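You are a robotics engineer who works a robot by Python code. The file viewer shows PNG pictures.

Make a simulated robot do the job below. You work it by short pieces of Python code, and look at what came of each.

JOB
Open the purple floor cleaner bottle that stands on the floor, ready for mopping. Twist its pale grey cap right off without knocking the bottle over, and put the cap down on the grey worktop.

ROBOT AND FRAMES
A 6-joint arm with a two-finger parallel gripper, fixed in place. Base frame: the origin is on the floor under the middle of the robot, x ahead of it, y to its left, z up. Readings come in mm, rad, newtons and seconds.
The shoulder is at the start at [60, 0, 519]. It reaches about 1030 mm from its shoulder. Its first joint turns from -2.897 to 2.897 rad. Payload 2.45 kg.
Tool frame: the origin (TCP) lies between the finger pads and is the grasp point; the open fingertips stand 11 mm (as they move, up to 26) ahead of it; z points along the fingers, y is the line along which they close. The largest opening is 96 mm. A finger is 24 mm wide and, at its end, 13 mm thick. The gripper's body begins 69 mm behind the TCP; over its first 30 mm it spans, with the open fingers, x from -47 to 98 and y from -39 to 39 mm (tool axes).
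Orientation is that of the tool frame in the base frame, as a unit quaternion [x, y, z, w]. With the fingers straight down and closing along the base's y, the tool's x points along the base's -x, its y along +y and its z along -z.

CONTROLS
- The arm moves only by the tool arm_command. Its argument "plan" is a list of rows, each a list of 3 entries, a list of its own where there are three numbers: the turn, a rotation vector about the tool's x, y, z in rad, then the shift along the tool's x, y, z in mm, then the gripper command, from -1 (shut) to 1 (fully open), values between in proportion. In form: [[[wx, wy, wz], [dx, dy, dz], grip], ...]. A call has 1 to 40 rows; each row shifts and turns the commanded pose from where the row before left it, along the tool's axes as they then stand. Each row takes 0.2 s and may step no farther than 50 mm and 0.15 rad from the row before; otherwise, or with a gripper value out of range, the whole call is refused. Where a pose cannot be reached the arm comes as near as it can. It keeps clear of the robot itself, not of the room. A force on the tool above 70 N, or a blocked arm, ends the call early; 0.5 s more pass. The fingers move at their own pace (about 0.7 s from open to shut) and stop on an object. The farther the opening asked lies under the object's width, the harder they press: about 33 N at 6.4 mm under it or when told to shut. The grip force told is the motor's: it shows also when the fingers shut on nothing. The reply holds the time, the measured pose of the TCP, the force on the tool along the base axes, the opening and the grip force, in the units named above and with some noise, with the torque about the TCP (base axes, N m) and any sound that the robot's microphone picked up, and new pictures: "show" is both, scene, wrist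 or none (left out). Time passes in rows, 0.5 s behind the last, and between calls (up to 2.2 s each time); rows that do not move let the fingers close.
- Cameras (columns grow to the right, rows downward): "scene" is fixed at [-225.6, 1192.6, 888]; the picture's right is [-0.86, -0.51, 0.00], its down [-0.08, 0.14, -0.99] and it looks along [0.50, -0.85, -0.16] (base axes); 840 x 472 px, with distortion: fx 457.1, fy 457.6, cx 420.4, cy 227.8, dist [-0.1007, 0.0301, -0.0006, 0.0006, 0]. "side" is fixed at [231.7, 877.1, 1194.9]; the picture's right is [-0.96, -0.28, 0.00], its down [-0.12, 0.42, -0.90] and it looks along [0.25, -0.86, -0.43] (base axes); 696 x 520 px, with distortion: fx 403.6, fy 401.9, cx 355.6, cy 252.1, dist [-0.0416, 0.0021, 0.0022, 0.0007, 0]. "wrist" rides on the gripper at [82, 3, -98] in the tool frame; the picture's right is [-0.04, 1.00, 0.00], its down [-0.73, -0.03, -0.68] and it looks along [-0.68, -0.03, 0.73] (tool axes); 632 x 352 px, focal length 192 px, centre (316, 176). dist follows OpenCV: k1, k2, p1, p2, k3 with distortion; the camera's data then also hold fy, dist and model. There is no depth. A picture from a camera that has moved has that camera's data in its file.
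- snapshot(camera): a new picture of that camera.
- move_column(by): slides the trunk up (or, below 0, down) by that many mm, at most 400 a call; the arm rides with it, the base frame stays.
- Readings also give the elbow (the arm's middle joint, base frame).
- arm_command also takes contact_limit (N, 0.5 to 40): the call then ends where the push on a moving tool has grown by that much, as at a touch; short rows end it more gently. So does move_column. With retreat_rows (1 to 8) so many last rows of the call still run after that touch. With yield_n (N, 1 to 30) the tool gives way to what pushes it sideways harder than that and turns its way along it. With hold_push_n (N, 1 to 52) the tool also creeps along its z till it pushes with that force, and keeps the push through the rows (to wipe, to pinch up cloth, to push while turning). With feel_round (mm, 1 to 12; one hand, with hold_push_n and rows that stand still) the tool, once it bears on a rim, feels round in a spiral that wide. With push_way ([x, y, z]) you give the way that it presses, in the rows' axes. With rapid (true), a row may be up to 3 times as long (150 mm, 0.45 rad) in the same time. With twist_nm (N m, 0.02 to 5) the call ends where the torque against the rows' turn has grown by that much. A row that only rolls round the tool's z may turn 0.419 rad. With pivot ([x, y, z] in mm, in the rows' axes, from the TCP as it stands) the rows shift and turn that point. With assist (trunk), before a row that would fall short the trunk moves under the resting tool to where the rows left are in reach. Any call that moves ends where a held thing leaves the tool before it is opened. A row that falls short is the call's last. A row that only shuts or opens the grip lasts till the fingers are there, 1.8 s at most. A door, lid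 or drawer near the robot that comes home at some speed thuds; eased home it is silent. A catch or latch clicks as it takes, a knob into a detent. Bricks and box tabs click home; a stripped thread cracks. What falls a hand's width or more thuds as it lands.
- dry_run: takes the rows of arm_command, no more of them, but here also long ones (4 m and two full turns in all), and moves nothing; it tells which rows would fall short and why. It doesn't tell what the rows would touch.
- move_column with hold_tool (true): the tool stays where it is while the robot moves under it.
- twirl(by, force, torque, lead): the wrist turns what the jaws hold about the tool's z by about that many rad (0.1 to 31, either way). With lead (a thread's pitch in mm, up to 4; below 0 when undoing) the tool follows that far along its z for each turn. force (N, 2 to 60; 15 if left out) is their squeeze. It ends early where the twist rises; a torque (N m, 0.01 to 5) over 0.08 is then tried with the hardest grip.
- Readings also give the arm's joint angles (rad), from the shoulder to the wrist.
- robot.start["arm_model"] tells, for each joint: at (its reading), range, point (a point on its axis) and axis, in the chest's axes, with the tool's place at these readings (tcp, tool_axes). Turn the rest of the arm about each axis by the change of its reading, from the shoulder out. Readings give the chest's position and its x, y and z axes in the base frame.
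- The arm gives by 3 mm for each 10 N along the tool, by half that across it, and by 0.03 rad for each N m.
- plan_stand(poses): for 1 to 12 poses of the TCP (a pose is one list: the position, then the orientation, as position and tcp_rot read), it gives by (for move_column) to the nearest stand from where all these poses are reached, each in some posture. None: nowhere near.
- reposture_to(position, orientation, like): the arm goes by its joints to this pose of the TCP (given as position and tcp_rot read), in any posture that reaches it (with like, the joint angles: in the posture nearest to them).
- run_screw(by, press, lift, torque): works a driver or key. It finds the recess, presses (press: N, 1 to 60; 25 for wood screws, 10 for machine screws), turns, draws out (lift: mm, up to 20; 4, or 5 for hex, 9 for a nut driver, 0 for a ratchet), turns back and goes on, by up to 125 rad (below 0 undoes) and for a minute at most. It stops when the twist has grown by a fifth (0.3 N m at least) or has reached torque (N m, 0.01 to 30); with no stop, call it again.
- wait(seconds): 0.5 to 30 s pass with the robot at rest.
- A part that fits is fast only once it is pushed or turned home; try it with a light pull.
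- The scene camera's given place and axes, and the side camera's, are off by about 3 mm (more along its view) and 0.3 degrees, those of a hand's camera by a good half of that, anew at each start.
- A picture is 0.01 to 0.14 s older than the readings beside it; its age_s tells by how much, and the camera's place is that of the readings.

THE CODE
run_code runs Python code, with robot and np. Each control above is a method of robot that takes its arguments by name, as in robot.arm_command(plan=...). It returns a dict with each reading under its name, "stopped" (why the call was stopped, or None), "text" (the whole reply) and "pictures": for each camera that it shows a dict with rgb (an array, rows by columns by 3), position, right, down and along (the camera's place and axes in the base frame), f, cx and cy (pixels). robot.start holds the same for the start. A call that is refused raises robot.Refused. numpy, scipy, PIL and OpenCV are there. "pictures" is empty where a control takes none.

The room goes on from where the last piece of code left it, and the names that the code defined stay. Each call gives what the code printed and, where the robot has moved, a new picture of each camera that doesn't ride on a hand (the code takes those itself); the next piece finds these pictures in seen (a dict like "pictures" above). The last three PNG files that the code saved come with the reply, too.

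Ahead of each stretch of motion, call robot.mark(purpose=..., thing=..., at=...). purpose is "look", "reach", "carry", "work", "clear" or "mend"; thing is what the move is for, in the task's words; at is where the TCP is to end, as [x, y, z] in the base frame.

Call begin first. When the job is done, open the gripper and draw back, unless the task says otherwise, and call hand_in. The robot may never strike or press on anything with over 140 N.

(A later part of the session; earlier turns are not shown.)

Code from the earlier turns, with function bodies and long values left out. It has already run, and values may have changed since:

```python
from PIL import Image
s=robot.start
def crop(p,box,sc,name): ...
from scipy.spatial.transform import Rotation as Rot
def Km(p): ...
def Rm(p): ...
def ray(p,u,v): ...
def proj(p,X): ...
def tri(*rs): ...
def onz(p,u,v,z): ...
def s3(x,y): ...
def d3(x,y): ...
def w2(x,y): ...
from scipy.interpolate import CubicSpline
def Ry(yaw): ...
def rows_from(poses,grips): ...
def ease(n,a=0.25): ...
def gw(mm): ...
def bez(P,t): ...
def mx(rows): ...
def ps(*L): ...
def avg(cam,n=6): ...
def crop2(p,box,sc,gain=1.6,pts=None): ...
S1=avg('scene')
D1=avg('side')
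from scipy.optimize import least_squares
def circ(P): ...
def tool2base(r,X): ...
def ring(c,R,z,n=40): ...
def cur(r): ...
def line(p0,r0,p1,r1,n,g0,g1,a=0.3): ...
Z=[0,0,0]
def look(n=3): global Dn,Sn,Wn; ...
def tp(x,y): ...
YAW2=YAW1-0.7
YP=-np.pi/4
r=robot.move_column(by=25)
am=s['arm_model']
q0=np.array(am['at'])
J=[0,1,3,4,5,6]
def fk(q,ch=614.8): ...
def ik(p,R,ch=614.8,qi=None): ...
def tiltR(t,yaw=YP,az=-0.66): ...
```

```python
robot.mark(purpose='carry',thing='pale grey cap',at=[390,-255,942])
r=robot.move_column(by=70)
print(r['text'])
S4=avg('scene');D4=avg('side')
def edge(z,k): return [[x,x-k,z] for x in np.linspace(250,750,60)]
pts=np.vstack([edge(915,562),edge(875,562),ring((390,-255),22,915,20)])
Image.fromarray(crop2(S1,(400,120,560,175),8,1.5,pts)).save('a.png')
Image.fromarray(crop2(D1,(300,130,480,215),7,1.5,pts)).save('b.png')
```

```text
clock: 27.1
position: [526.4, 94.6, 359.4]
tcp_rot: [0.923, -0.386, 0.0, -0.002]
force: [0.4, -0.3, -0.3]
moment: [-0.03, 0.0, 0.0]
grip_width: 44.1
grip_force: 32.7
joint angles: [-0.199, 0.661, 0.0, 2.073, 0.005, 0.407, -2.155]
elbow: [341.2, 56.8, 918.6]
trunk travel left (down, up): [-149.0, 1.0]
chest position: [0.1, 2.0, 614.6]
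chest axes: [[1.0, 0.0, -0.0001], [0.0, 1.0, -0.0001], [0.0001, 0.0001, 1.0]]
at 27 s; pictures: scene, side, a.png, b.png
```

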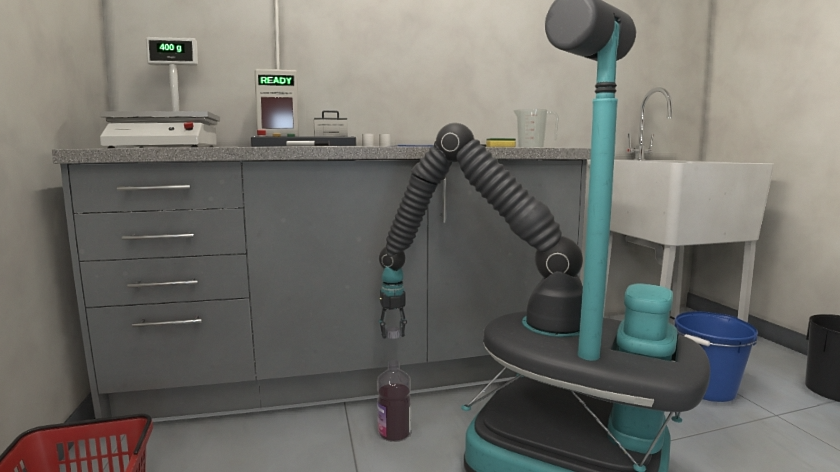

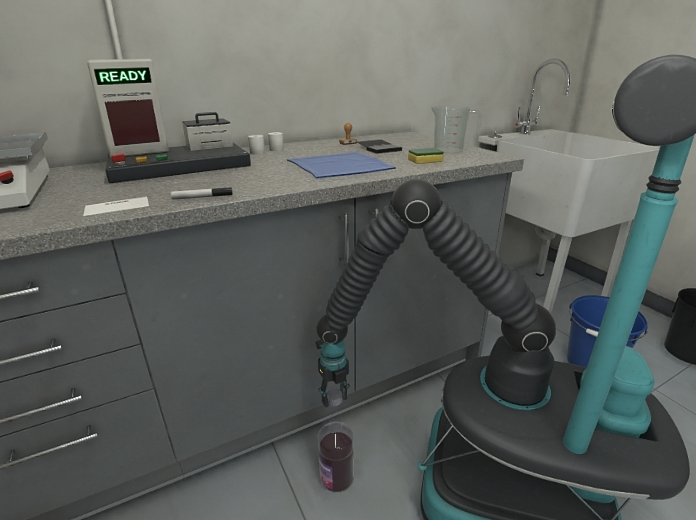

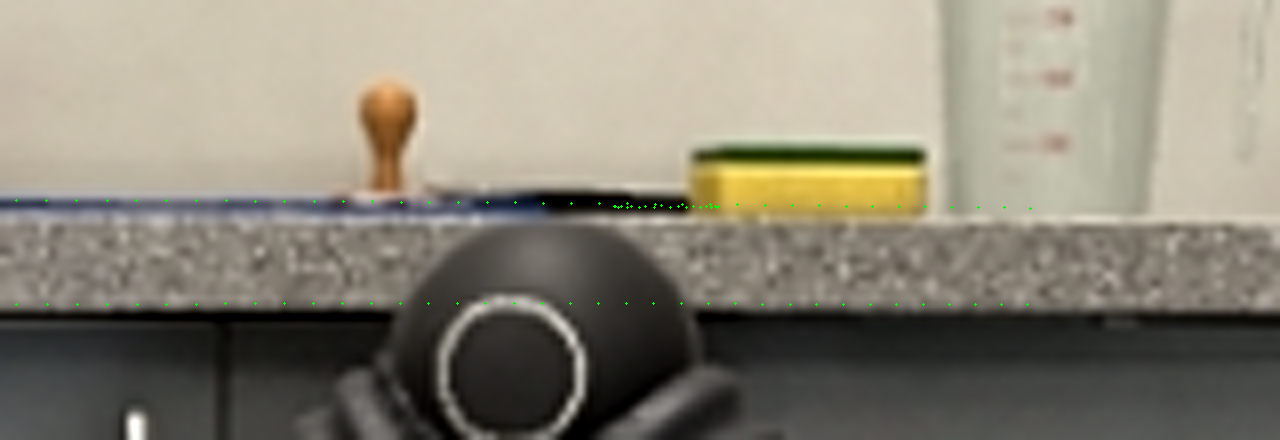

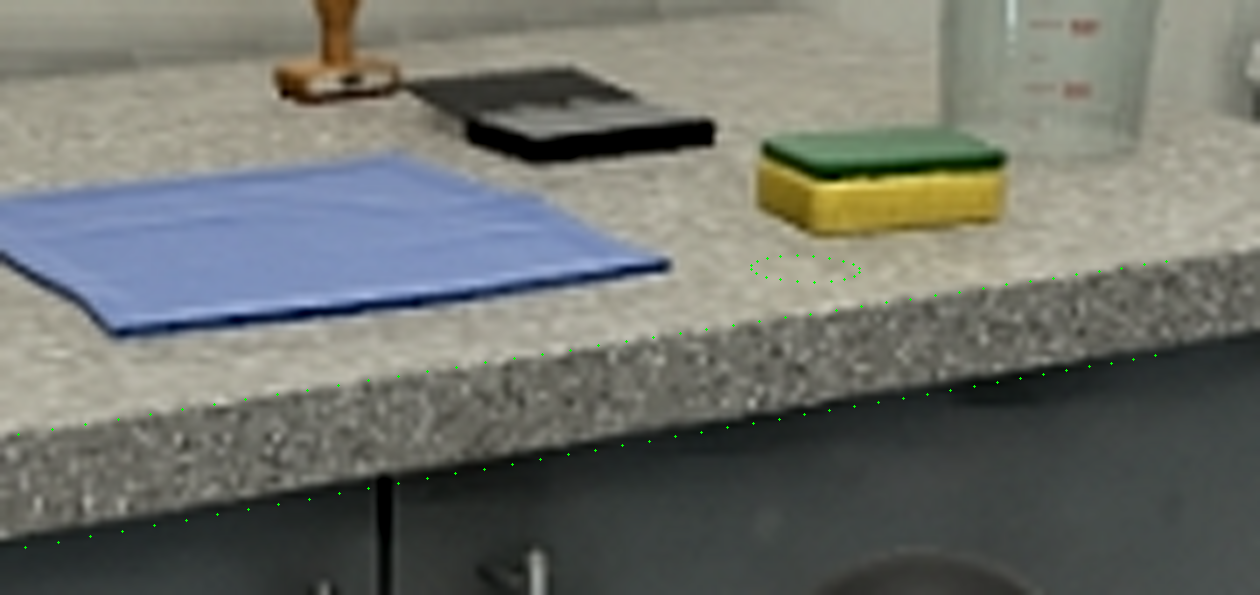

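```python
p0=np.array(r['position'])
WP=np.array([p0,(497,85,560),(425,8,800),(378,-85,935),(370,-170,972),(386,-262,968)],float)
L=np.r_[0,np.cumsum(np.linalg.norm(np.diff(WP,axis=0),axis=1))]
cs=CubicSpline(L/L[-1],WP,bc_type='natural')
n=34;u=ease(n,0.3)
ny=27;uy=np.r_[ease(ny,0.15),np.ones(n-ny)]
poses=[(cs(t),Ry(YAW2+(YP-YAW2)*ty)) for t,ty in zip(u,uy)]
rows=rows_from(poses,[-1]*n);print(mx(rows))
hp=np.array([[112,y,z] for y in(-30,30) for z in(-125,-80)]+[[x,y,z] for x in(-47,47) for y in(-39,39) for z in (-69,-130)]+[[x,y,25] for x,y in[(22,0),(-22,0),(12,35),(-12,35),(12,-35),(-12,-35)]])
def clr(P):
    a=(P[:,0]-P[:,1])/2**.5;z=P[:,2];o=[]
    for k,z0,z1 in((590,650,840),(562,868,917),(630,100,870)):
        o.append(np.hypot(np.maximum(k/2**.5-a,0),np.maximum(np.maximum(z0-z,z-z1),0)).min().round())
    return o
q=r['joint angles']
for p,R in poses[::2]:
    q,e=ik(p,R,qi=q);print(p.round(),clr(p+R.apply(hp)),q,fk(q)[2][3].round())
print(robot.dry_run(plan=rows)['text'])
```

```text
(np.float64(0.13661), np.float64(35.44480392102628))
[526.  95. 359.] [np.float64(166.0), np.float64(381.0), np.float64(28.0)] [-0.2    0.663  0.     2.073 -0.     0.406 -2.15 ] [342.  57. 918.]
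[526.  95. 366.] [np.float64(159.0), np.float64(374.0), np.float64(27.0)] [-0.201  0.647  0.     2.077 -0.     0.418 -2.082] [337.  56. 923.]
[523.  95. 387.] [np.float64(138.0), np.float64(354.0), np.float64(26.0)] [-0.202  0.6    0.     2.086 -0.     0.455 -1.878] [322.  54. 936.]
[519.  94. 420.] [np.float64(105.0), np.float64(320.0), np.float64(34.0)] [-0.203  0.524  0.     2.096 -0.     0.522 -1.604] [298.  49. 955.]
[513.  93. 468.] [np.float64(62.0), np.float64(273.0), np.float64(51.0)] [-0.203  0.421  0.     2.1   -0.     0.621 -1.33 ] [262.  42. 978.]
[503.  89. 528.] [np.float64(46.0), np.float64(216.0), np.float64(75.0)] [-0.199  0.296  0.     2.09  -0.     0.756 -1.062] [ 216.   31. 1001.]
[489.  79. 594.] [np.float64(75.0), np.float64(156.0), np.float64(103.0)] [-0.182  0.166  0.     2.063 -0.     0.913 -0.805] [ 166.   20. 1019.]
[472.  63. 658.] [np.float64(85.0), np.float64(104.0), np.float64(114.0)] [-0.151  0.05   0.     2.021 -0.     1.071 -0.563] [ 120.    9. 1028.]
[452.  41. 721.] [np.float64(74.0), np.float64(57.0), np.float64(102.0)] [-0.105 -0.05   0.     1.96  -0.     1.232 -0.336] [  79.    2. 1032.]
[431.  16. 783.] [np.float64(65.0), np.float64(45.0), np.float64(93.0)] [-0.043 -0.128  0.     1.877 -0.     1.394 -0.125] [ 4.700e+01 -1.000e+00  1.033e+03]
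[409. -13. 844.] [np.float64(87.0), np.float64(38.0), np.float64(96.0)] [ 0.037 -0.179  0.     1.766 -0.     1.555  0.069] [2.500e+01 1.000e+00 1.031e+03]
[390. -49. 900.] [np.float64(89.0), np.float64(59.0), np.float64(110.0)] [ 0.147 -0.196  0.     1.634 -0.     1.704  0.232] [  19.    6. 1031.]
[375. -99. 945.] [np.float64(100.0), np.float64(41.0), np.float64(102.0)] [ 0.304 -0.172  0.     1.49  -0.     1.824  0.329] [  30.    9. 1032.]
[ 370. -155.  969.] [np.float64(107.0), np.float64(27.0), np.float64(91.0)] [ 0.465 -0.11   0.     1.363 -0.     1.888  0.304] [  55.    3. 1033.]
[ 374. -202.  974.] [np.float64(109.0), np.float64(32.0), np.float64(81.0)] [ 0.572 -0.041  0.     1.278 -0.     1.904  0.214] [  79.  -12. 1032.]
[ 380. -235.  972.] [np.float64(107.0), np.float64(30.0), np.float64(77.0)] [ 0.634  0.017  0.     1.222 -0.     1.903  0.152] [  98.  -28. 1030.]
[ 384. -255.  969.] [np.float64(104.0), np.float64(27.0), np.float64(74.0)] [ 0.666  0.054  0.     1.186 -0.     1.901  0.119] [ 109.  -39. 1028.]
[ 386. -262.  968.] [np.float64(103.0), np.float64(26.0), np.float64(73.0)] [ 0.676  0.067  0.     1.173 -0.     1.901  0.109] [ 113.  -42. 1027.]
every row is in reach
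at 27 s; pictures: scene, side
```

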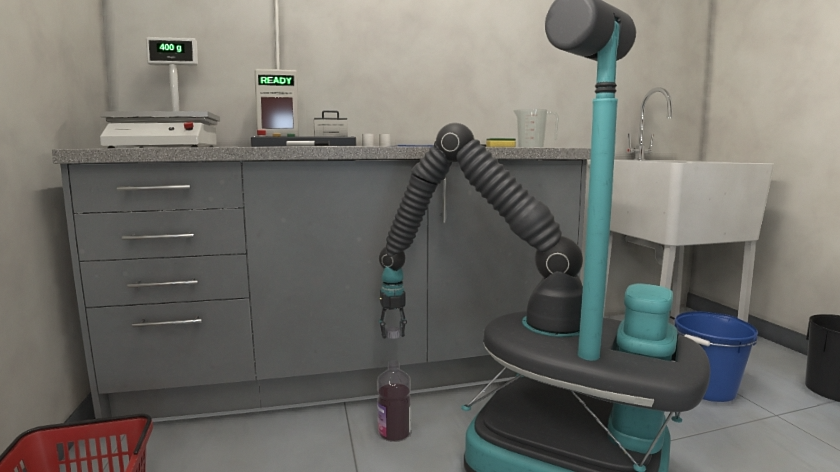

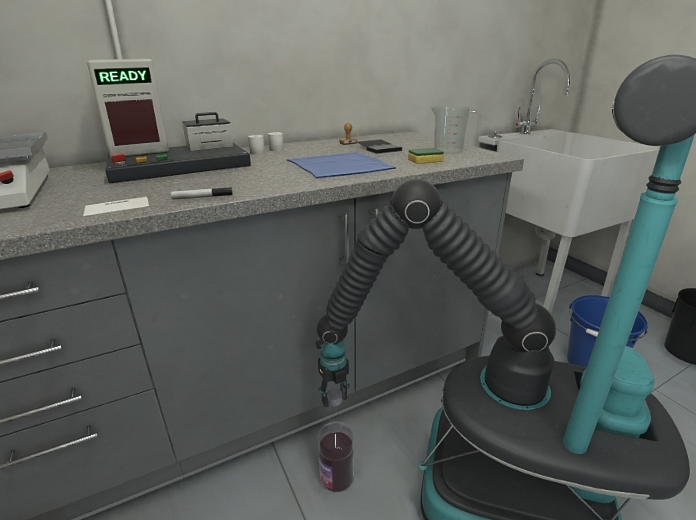

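```python
robot.mark(purpose='carry',thing='pale grey cap',at=[390,-272,935])
r=robot.arm_command(plan=rows)
print(r['text'])
W5=avg('wrist',4);S5=avg('scene',4);D5=avg('side',4)
crop(W5,(0,0,632,352),2,'c.png')
Image.fromarray(crop2(S5,(420,100,560,175),8,1.5)).save('a.png')
Image.fromarray(crop2(D5,(340,110,480,215),7,1.5)).save('b.png')
```

```text
clock: 34.4
position: [385.5, -262.2, 968.3]
tcp_rot: [0.382, 0.924, 0.0, 0.001]
force: [-0.1, 0.0, 0.2]
moment: [0.01, 0.01, -0.02]
grip_width: 44.1
grip_force: 33.2
joint angles: [0.677, 0.065, 0.0, 1.173, 0.0, 1.902, 0.106]
elbow: [113.5, -43.9, 1028.8]
joints allow a turn about the tool's z of: [2.793, -2.967]
trunk travel left (down, up): [-149.0, 1.0]
chest position: [0.1, 1.9, 614.6]
chest axes: [[1.0, 0.0, -0.0001], [0.0, 1.0, 0.0], [0.0001, 0.0, 1.0]]
at 34 s; pictures: scene, side, c.png, a.png, b.png
```

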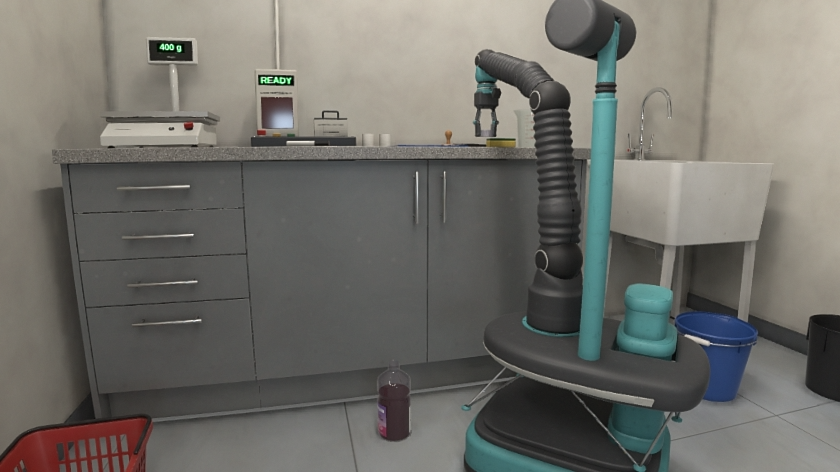

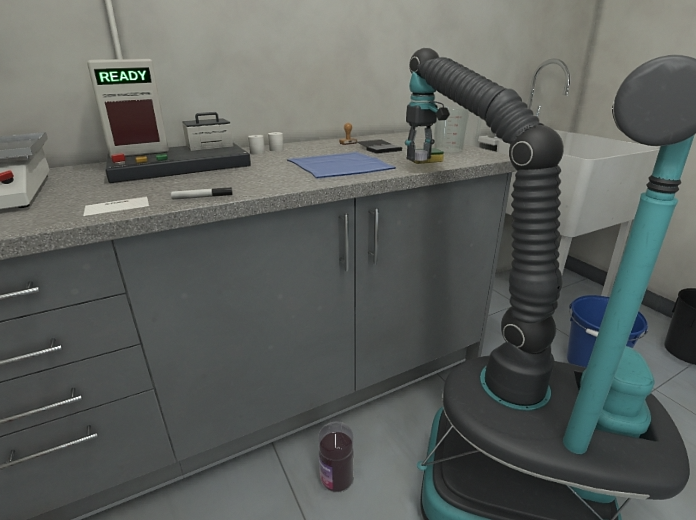

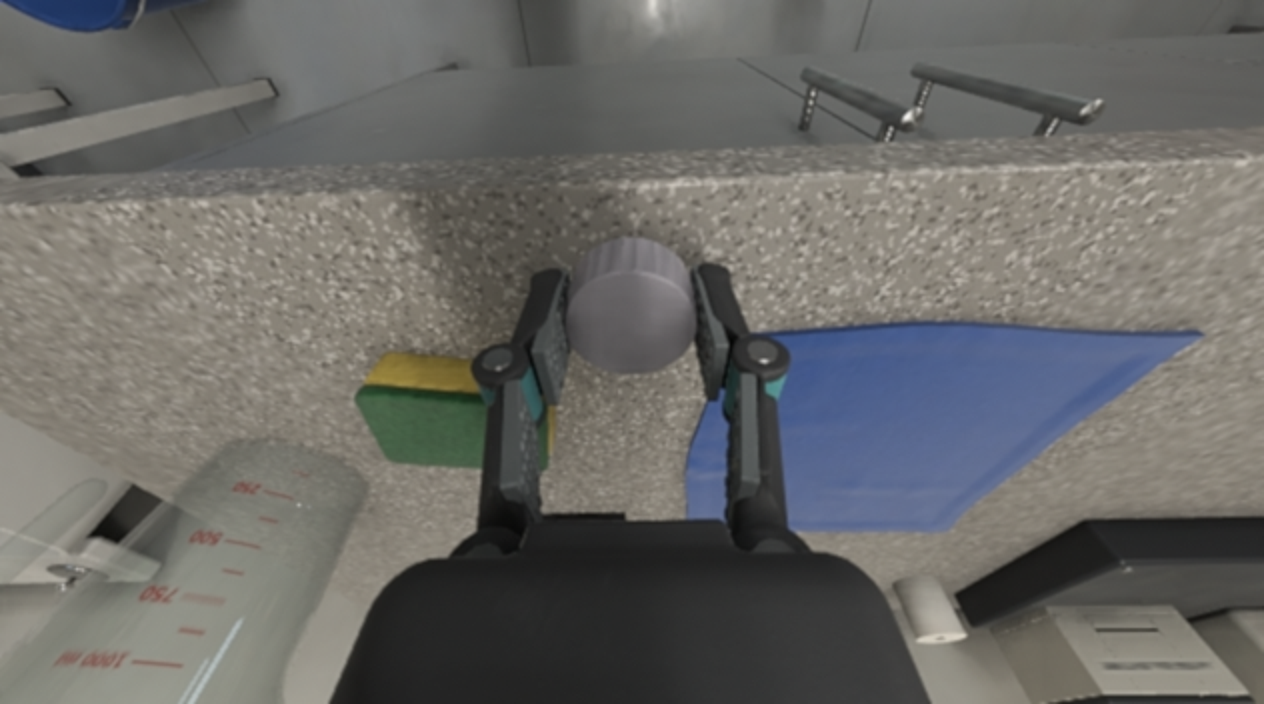

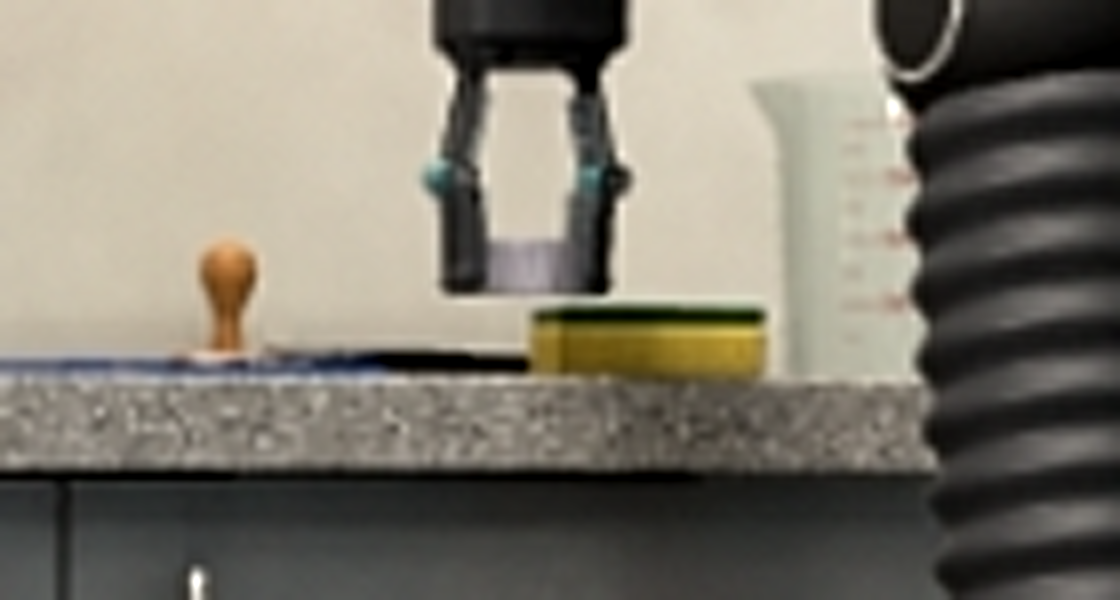

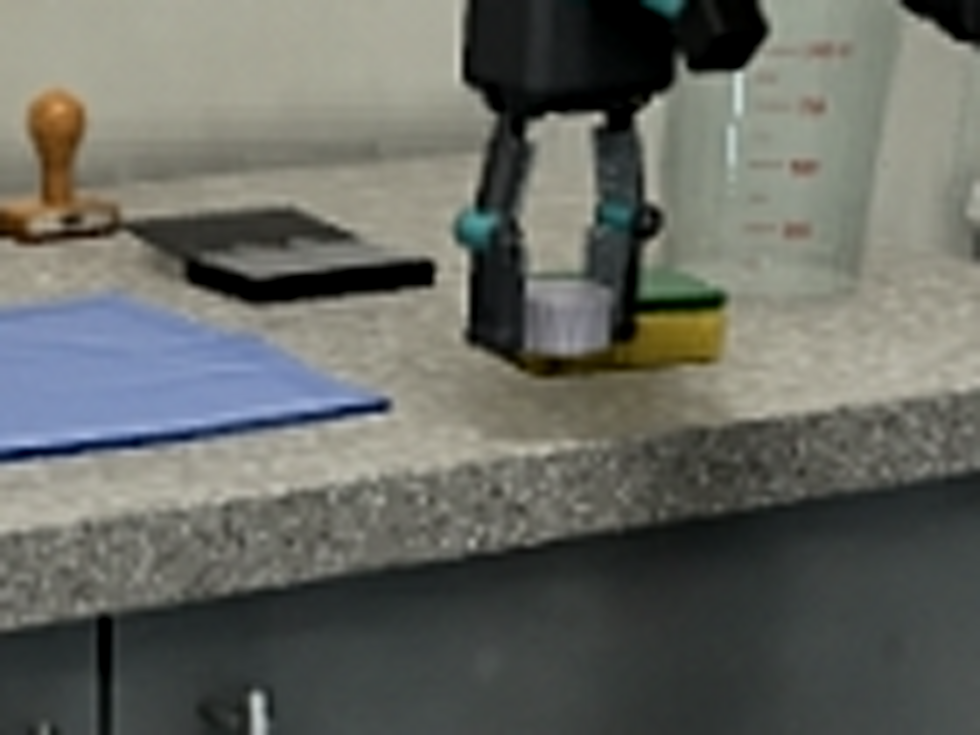

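```python
def w5(x,y,z=909): return onz(W5,x/2-.5,y/2-.5,z)
p0,r0=cur(r)
for nm,q in dict(edge=(630,186),edgeL=(300,197),edgeR=(1000,167),cloth=(760,333),cloth2=(705,405),sponge=(385,354),sponge2=(470,358),sponge3=(556,440),clothfar=(1201,332)).items():
    X=w5(*q);print(nm,X,r0.inv().apply(X-p0).round(1))
print(tri(ray(W5,1201/2-.5,333/2-.5),ray(D1,300+112/7-.5,130+335/7-.5)),tri(ray(W5,385/2-.5,354/2-.5),ray(D1,300+1003/7-.5,130+218/7-.5)))
for nm,q in dict(clothc=(670,268),spongec=(815,236)).items():
    X=onz(D1,300+q[0]/7-.5,130+q[1]/7-.5,909);print(nm,X,r0.inv().apply(X-p0).round(1))
```

```text
edge [ 366.7 -243.2  909. ] [26.8  0.1 59.3]
edgeL [ 271.  -337.5  909. ] [  28.  -134.2   59.1]
edgeR [ 466.8 -141.   909. ] [ 28.1 143.2  59.4]
cloth [ 469.1 -252.4  909. ] [-52.2  65.9  59.4]
cloth2 [ 493.8 -311.1  909. ] [-111.1   41.8   59.5]
sponge [ 327.5 -404.2  909. ] [ -59.1 -141.5   59.3]
sponge2 [ 364.  -374.7  909. ] [-64.1 -94.9  59.3]
sponge3 [ 446.2 -407.9  909. ] [-145.8  -60.3   59.5]
clothfar [640.7 -92.7 909. ] [-60.9 300.2  59.6]
(array([629.3, -96.6, 912.6]), [2.3, 2.3]) (array([ 325.9, -407.8,  906.6]), [1.6, 1.6])
clothc [ 447.4 -264.6  909. ] [-45.4  42.   59.4]
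spongec [ 398.5 -339.   909. ] [-63.3 -45.2  59.4]
at 34 s; pictures: none, as the robot has not moved
```

```python
T=p0+r0.apply([-24,-5,27])
robot.mark(purpose='carry',thing='pale grey cap',at=[float(T[0]),float(T[1]),934])
u=ease(5,0.3)
P=[p0,p0+r0.apply([-24,-5,8]),T]
plan=rows_from([(bez(P,t),r0) for t in u],[-1]*5)+[[Z,[0,0,1.3],-1]]*11
r=robot.arm_command(plan=plan,contact_limit=3)
print(r['text'])
W6=avg('wrist',3);S6=avg('scene',3)
crop(W6,(0,0,632,352),2,'c.png')
Image.fromarray(crop2(S6,(420,100,560,175),8,1.5)).save('a.png')
```

```text
clock: 38.1
position: [401.0, -282.3, 936.0]
tcp_rot: [0.382, 0.924, 0.0, 0.001]
force: [1.1, -0.1, 0.2]
moment: [-0.03, -0.01, 0.0]
grip_width: 44.1
grip_force: 33.2
joint angles: [0.693, 0.094, 0.0, 1.23, 0.0, 1.815, 0.091]
elbow: [122.3, -50.7, 1024.1]
joints allow a turn about the tool's z of: [2.793, -2.967]
trunk travel left (down, up): [-149.0, 1.0]
chest position: [0.1, 1.9, 614.5]
chest axes: [[1.0, 0.0, 0.0], [0.0, 1.0, 0.0], [0.0, 0.0, 1.0]]
stopped in row 13: the force on the tool changed by as much as was asked; the commanded pose now lies on the row's line, as far along as the tool got
at 38 s; pictures: scene, side, c.png, a.png
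```

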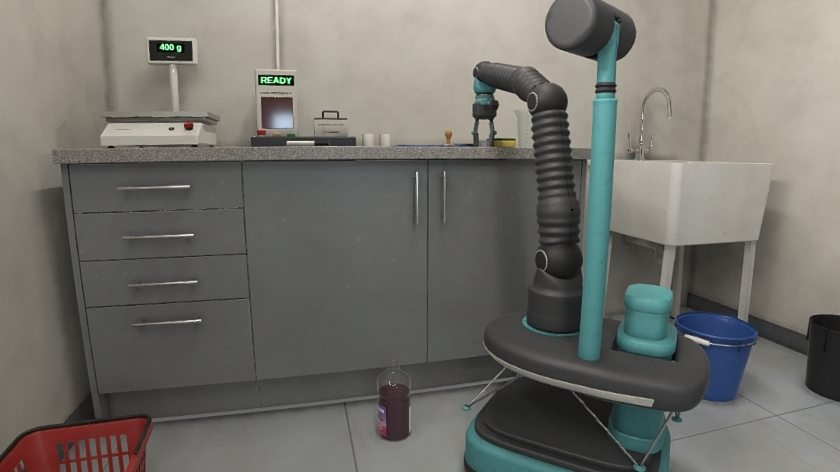

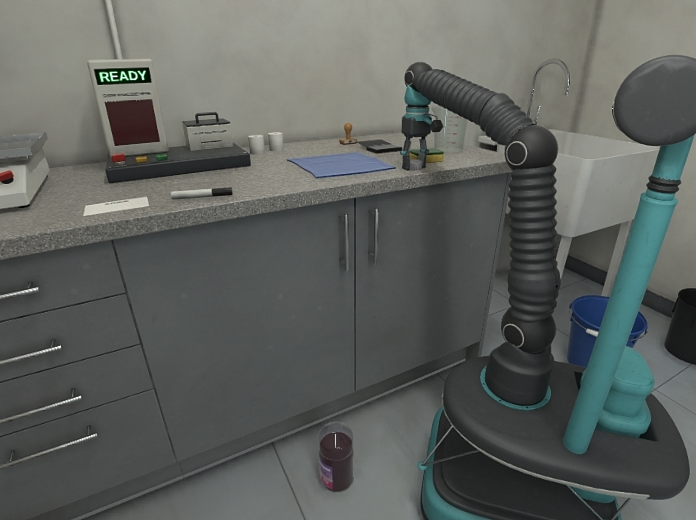

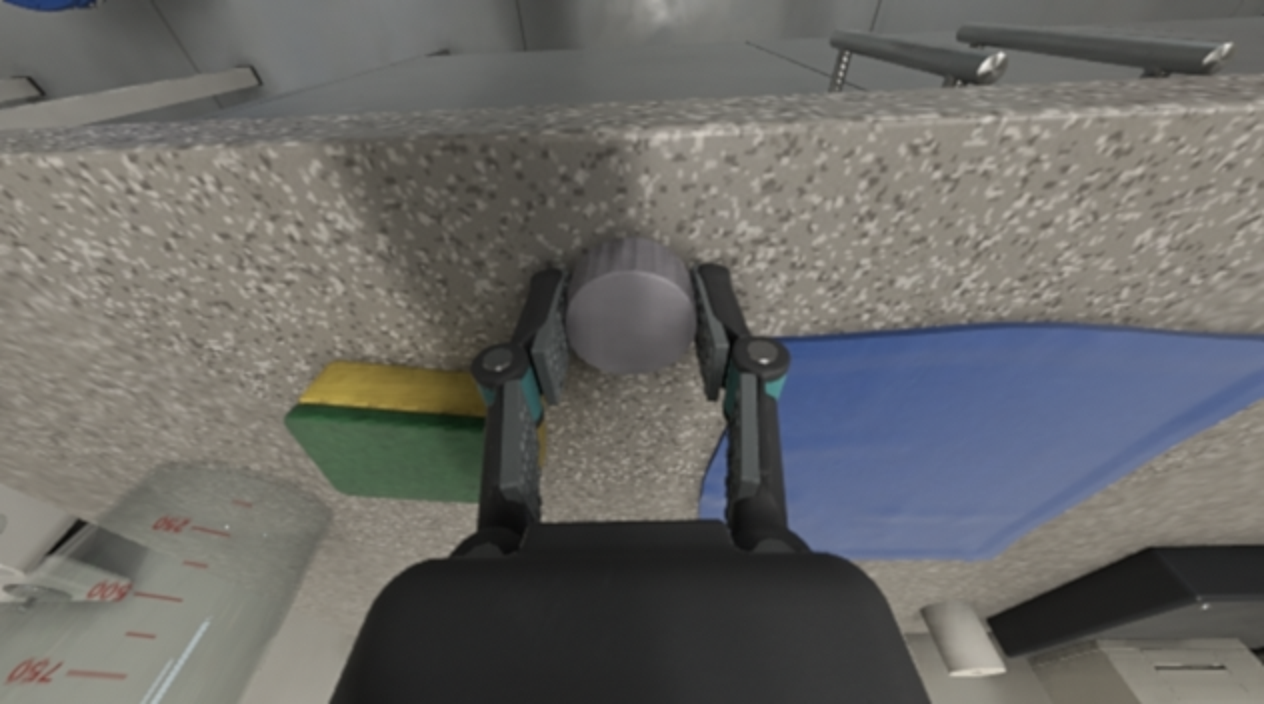

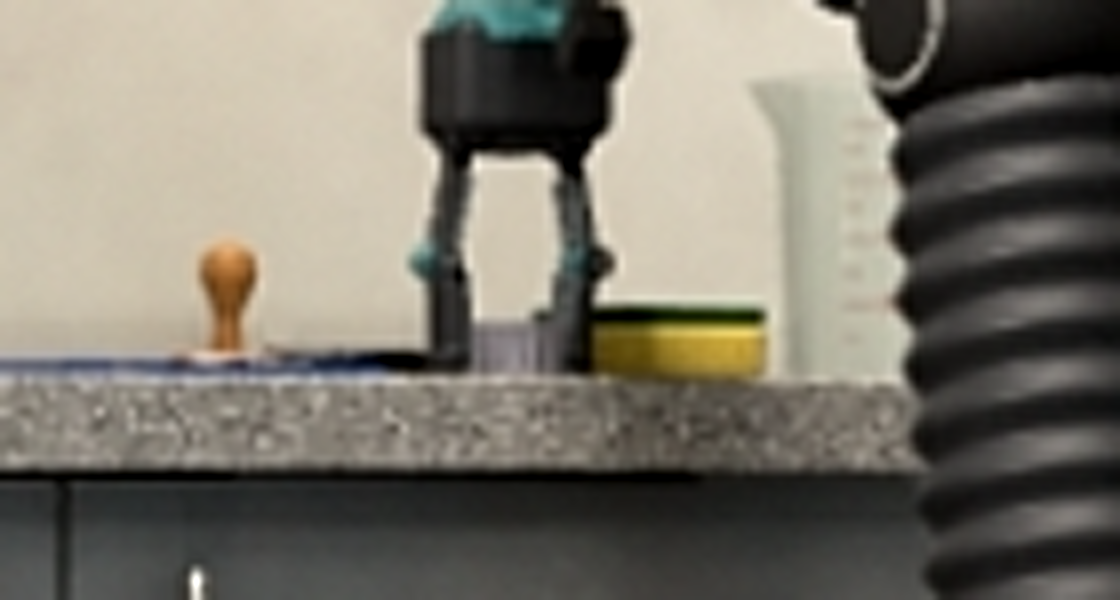

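```python
p0,r0=cur(r)
offs=[(0,0,0),(0,0,-8),(0,0,-22),(5,0,-36),(22,0,-45),(50,0,-50),(80,0,-52),(102,0,-53),(110,0,-53)]
poses=[(p0+r0.apply(o),r0) for o in offs]
plan=[[Z,Z,gw(62)]]+rows_from(poses,[gw(62)]*3+[1]*5)
d=robot.dry_run(plan=plan)['text'];print(d)
if 'every row' in d:
    robot.mark(purpose='clear',thing='pale grey cap',at=poses[-1][0].round().tolist())
    r=robot.arm_command(plan=plan);print(r['text'])
    look()
    crop(Wn,(0,0,632,352),2,'a.png')
    Image.fromarray(crop2(Dn,(340,110,480,215),7,1.5)).save('c.png')
```

```text
every row is in reach
clock: 41.0
position: [320.9, -204.6, 989.3]
tcp_rot: [0.382, 0.924, -0.001, 0.003]
force: [0.0, -0.6, 0.0]
moment: [0.01, -0.01, 0.0]
grip_width: 96.2
grip_force: 0.1
joint angles: [0.665, -0.126, 0.0, 1.323, 0.0, 1.941, 0.119]
elbow: [49.0, 5.3, 1029.7]
joints allow a turn about the tool's z of: [2.793, -3.142]
trunk travel left (down, up): [-149.0, 1.0]
chest position: [0.1, 1.9, 614.6]
chest axes: [[1.0, 0.0, 0.0], [0.0, 1.0, 0.0], [0.0, 0.0, 1.0]]
at 41 s; pictures: scene, side, b.png, a.png, c.png
```

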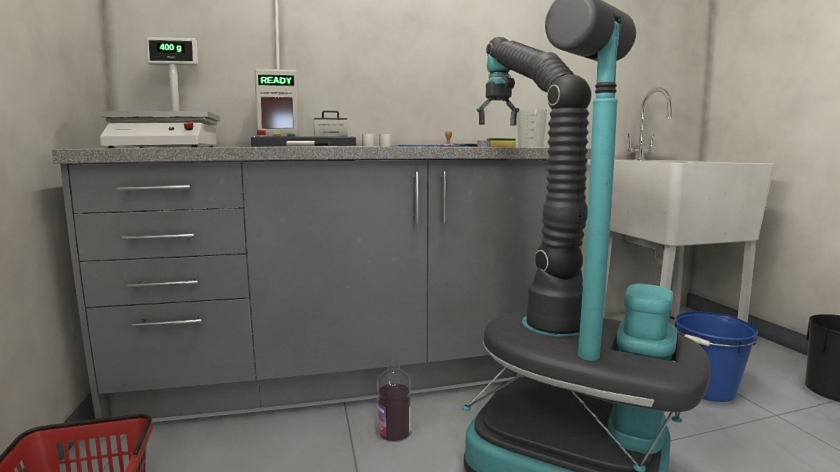

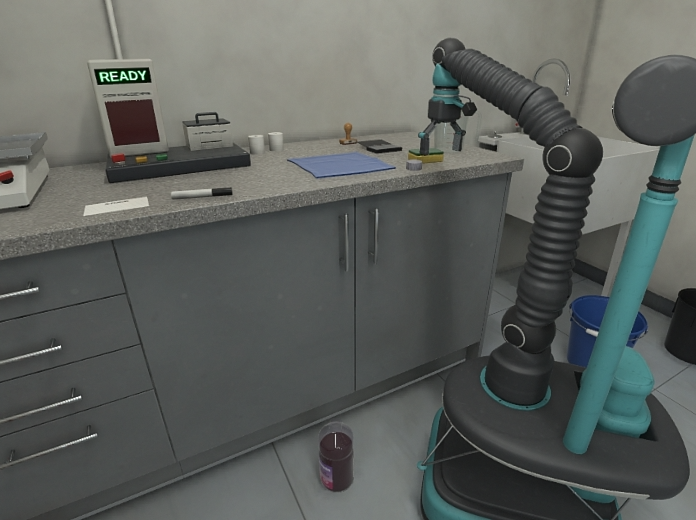

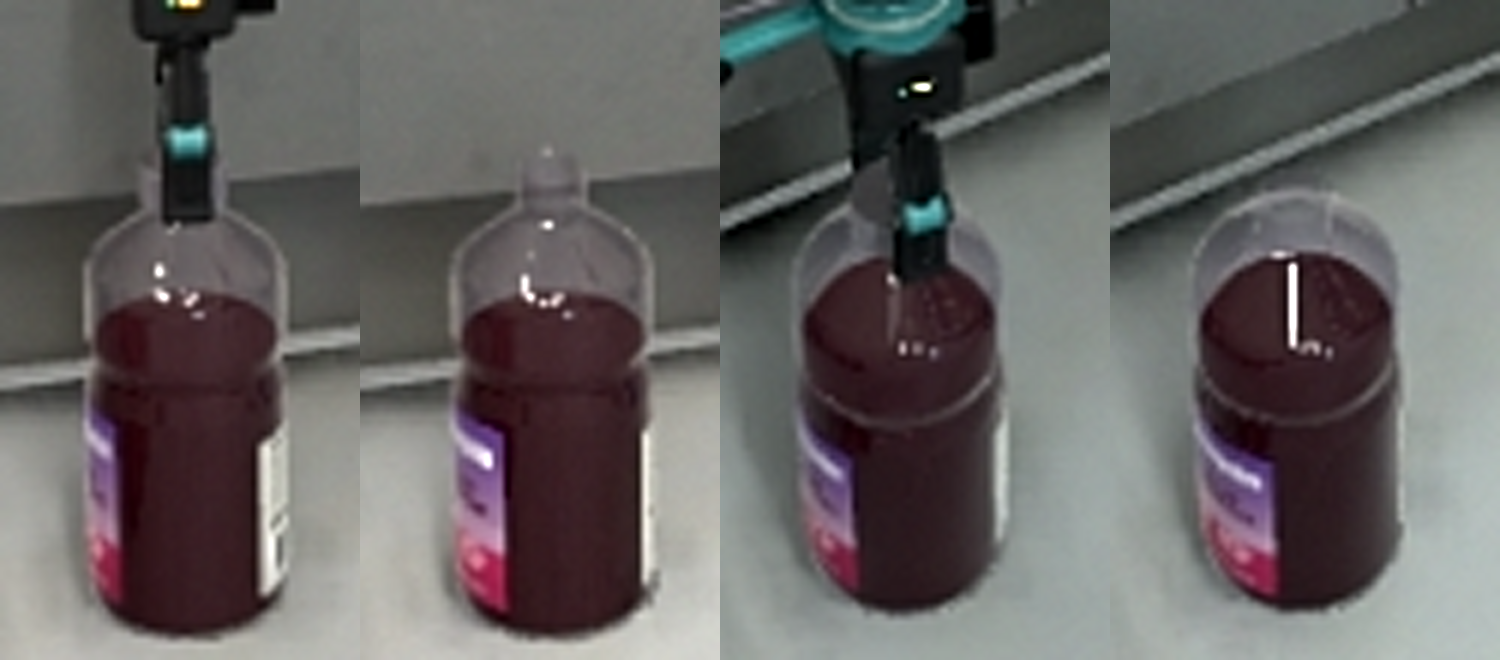

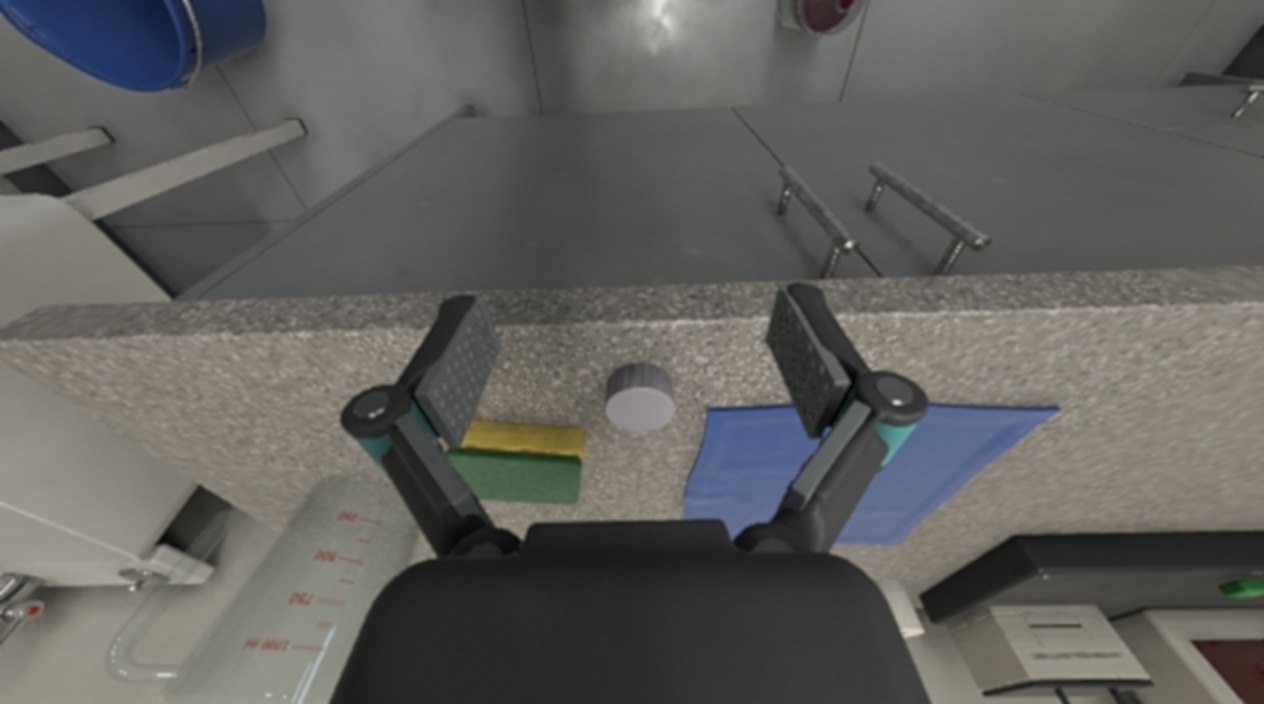

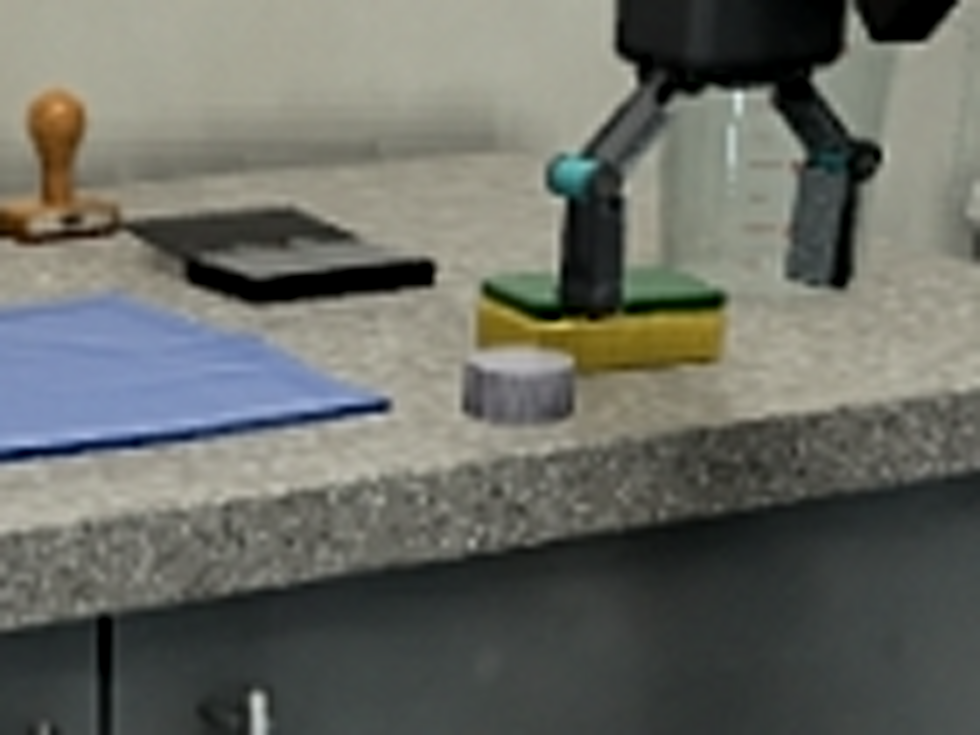

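Request:
hand_in()

```text
Handed in.
```

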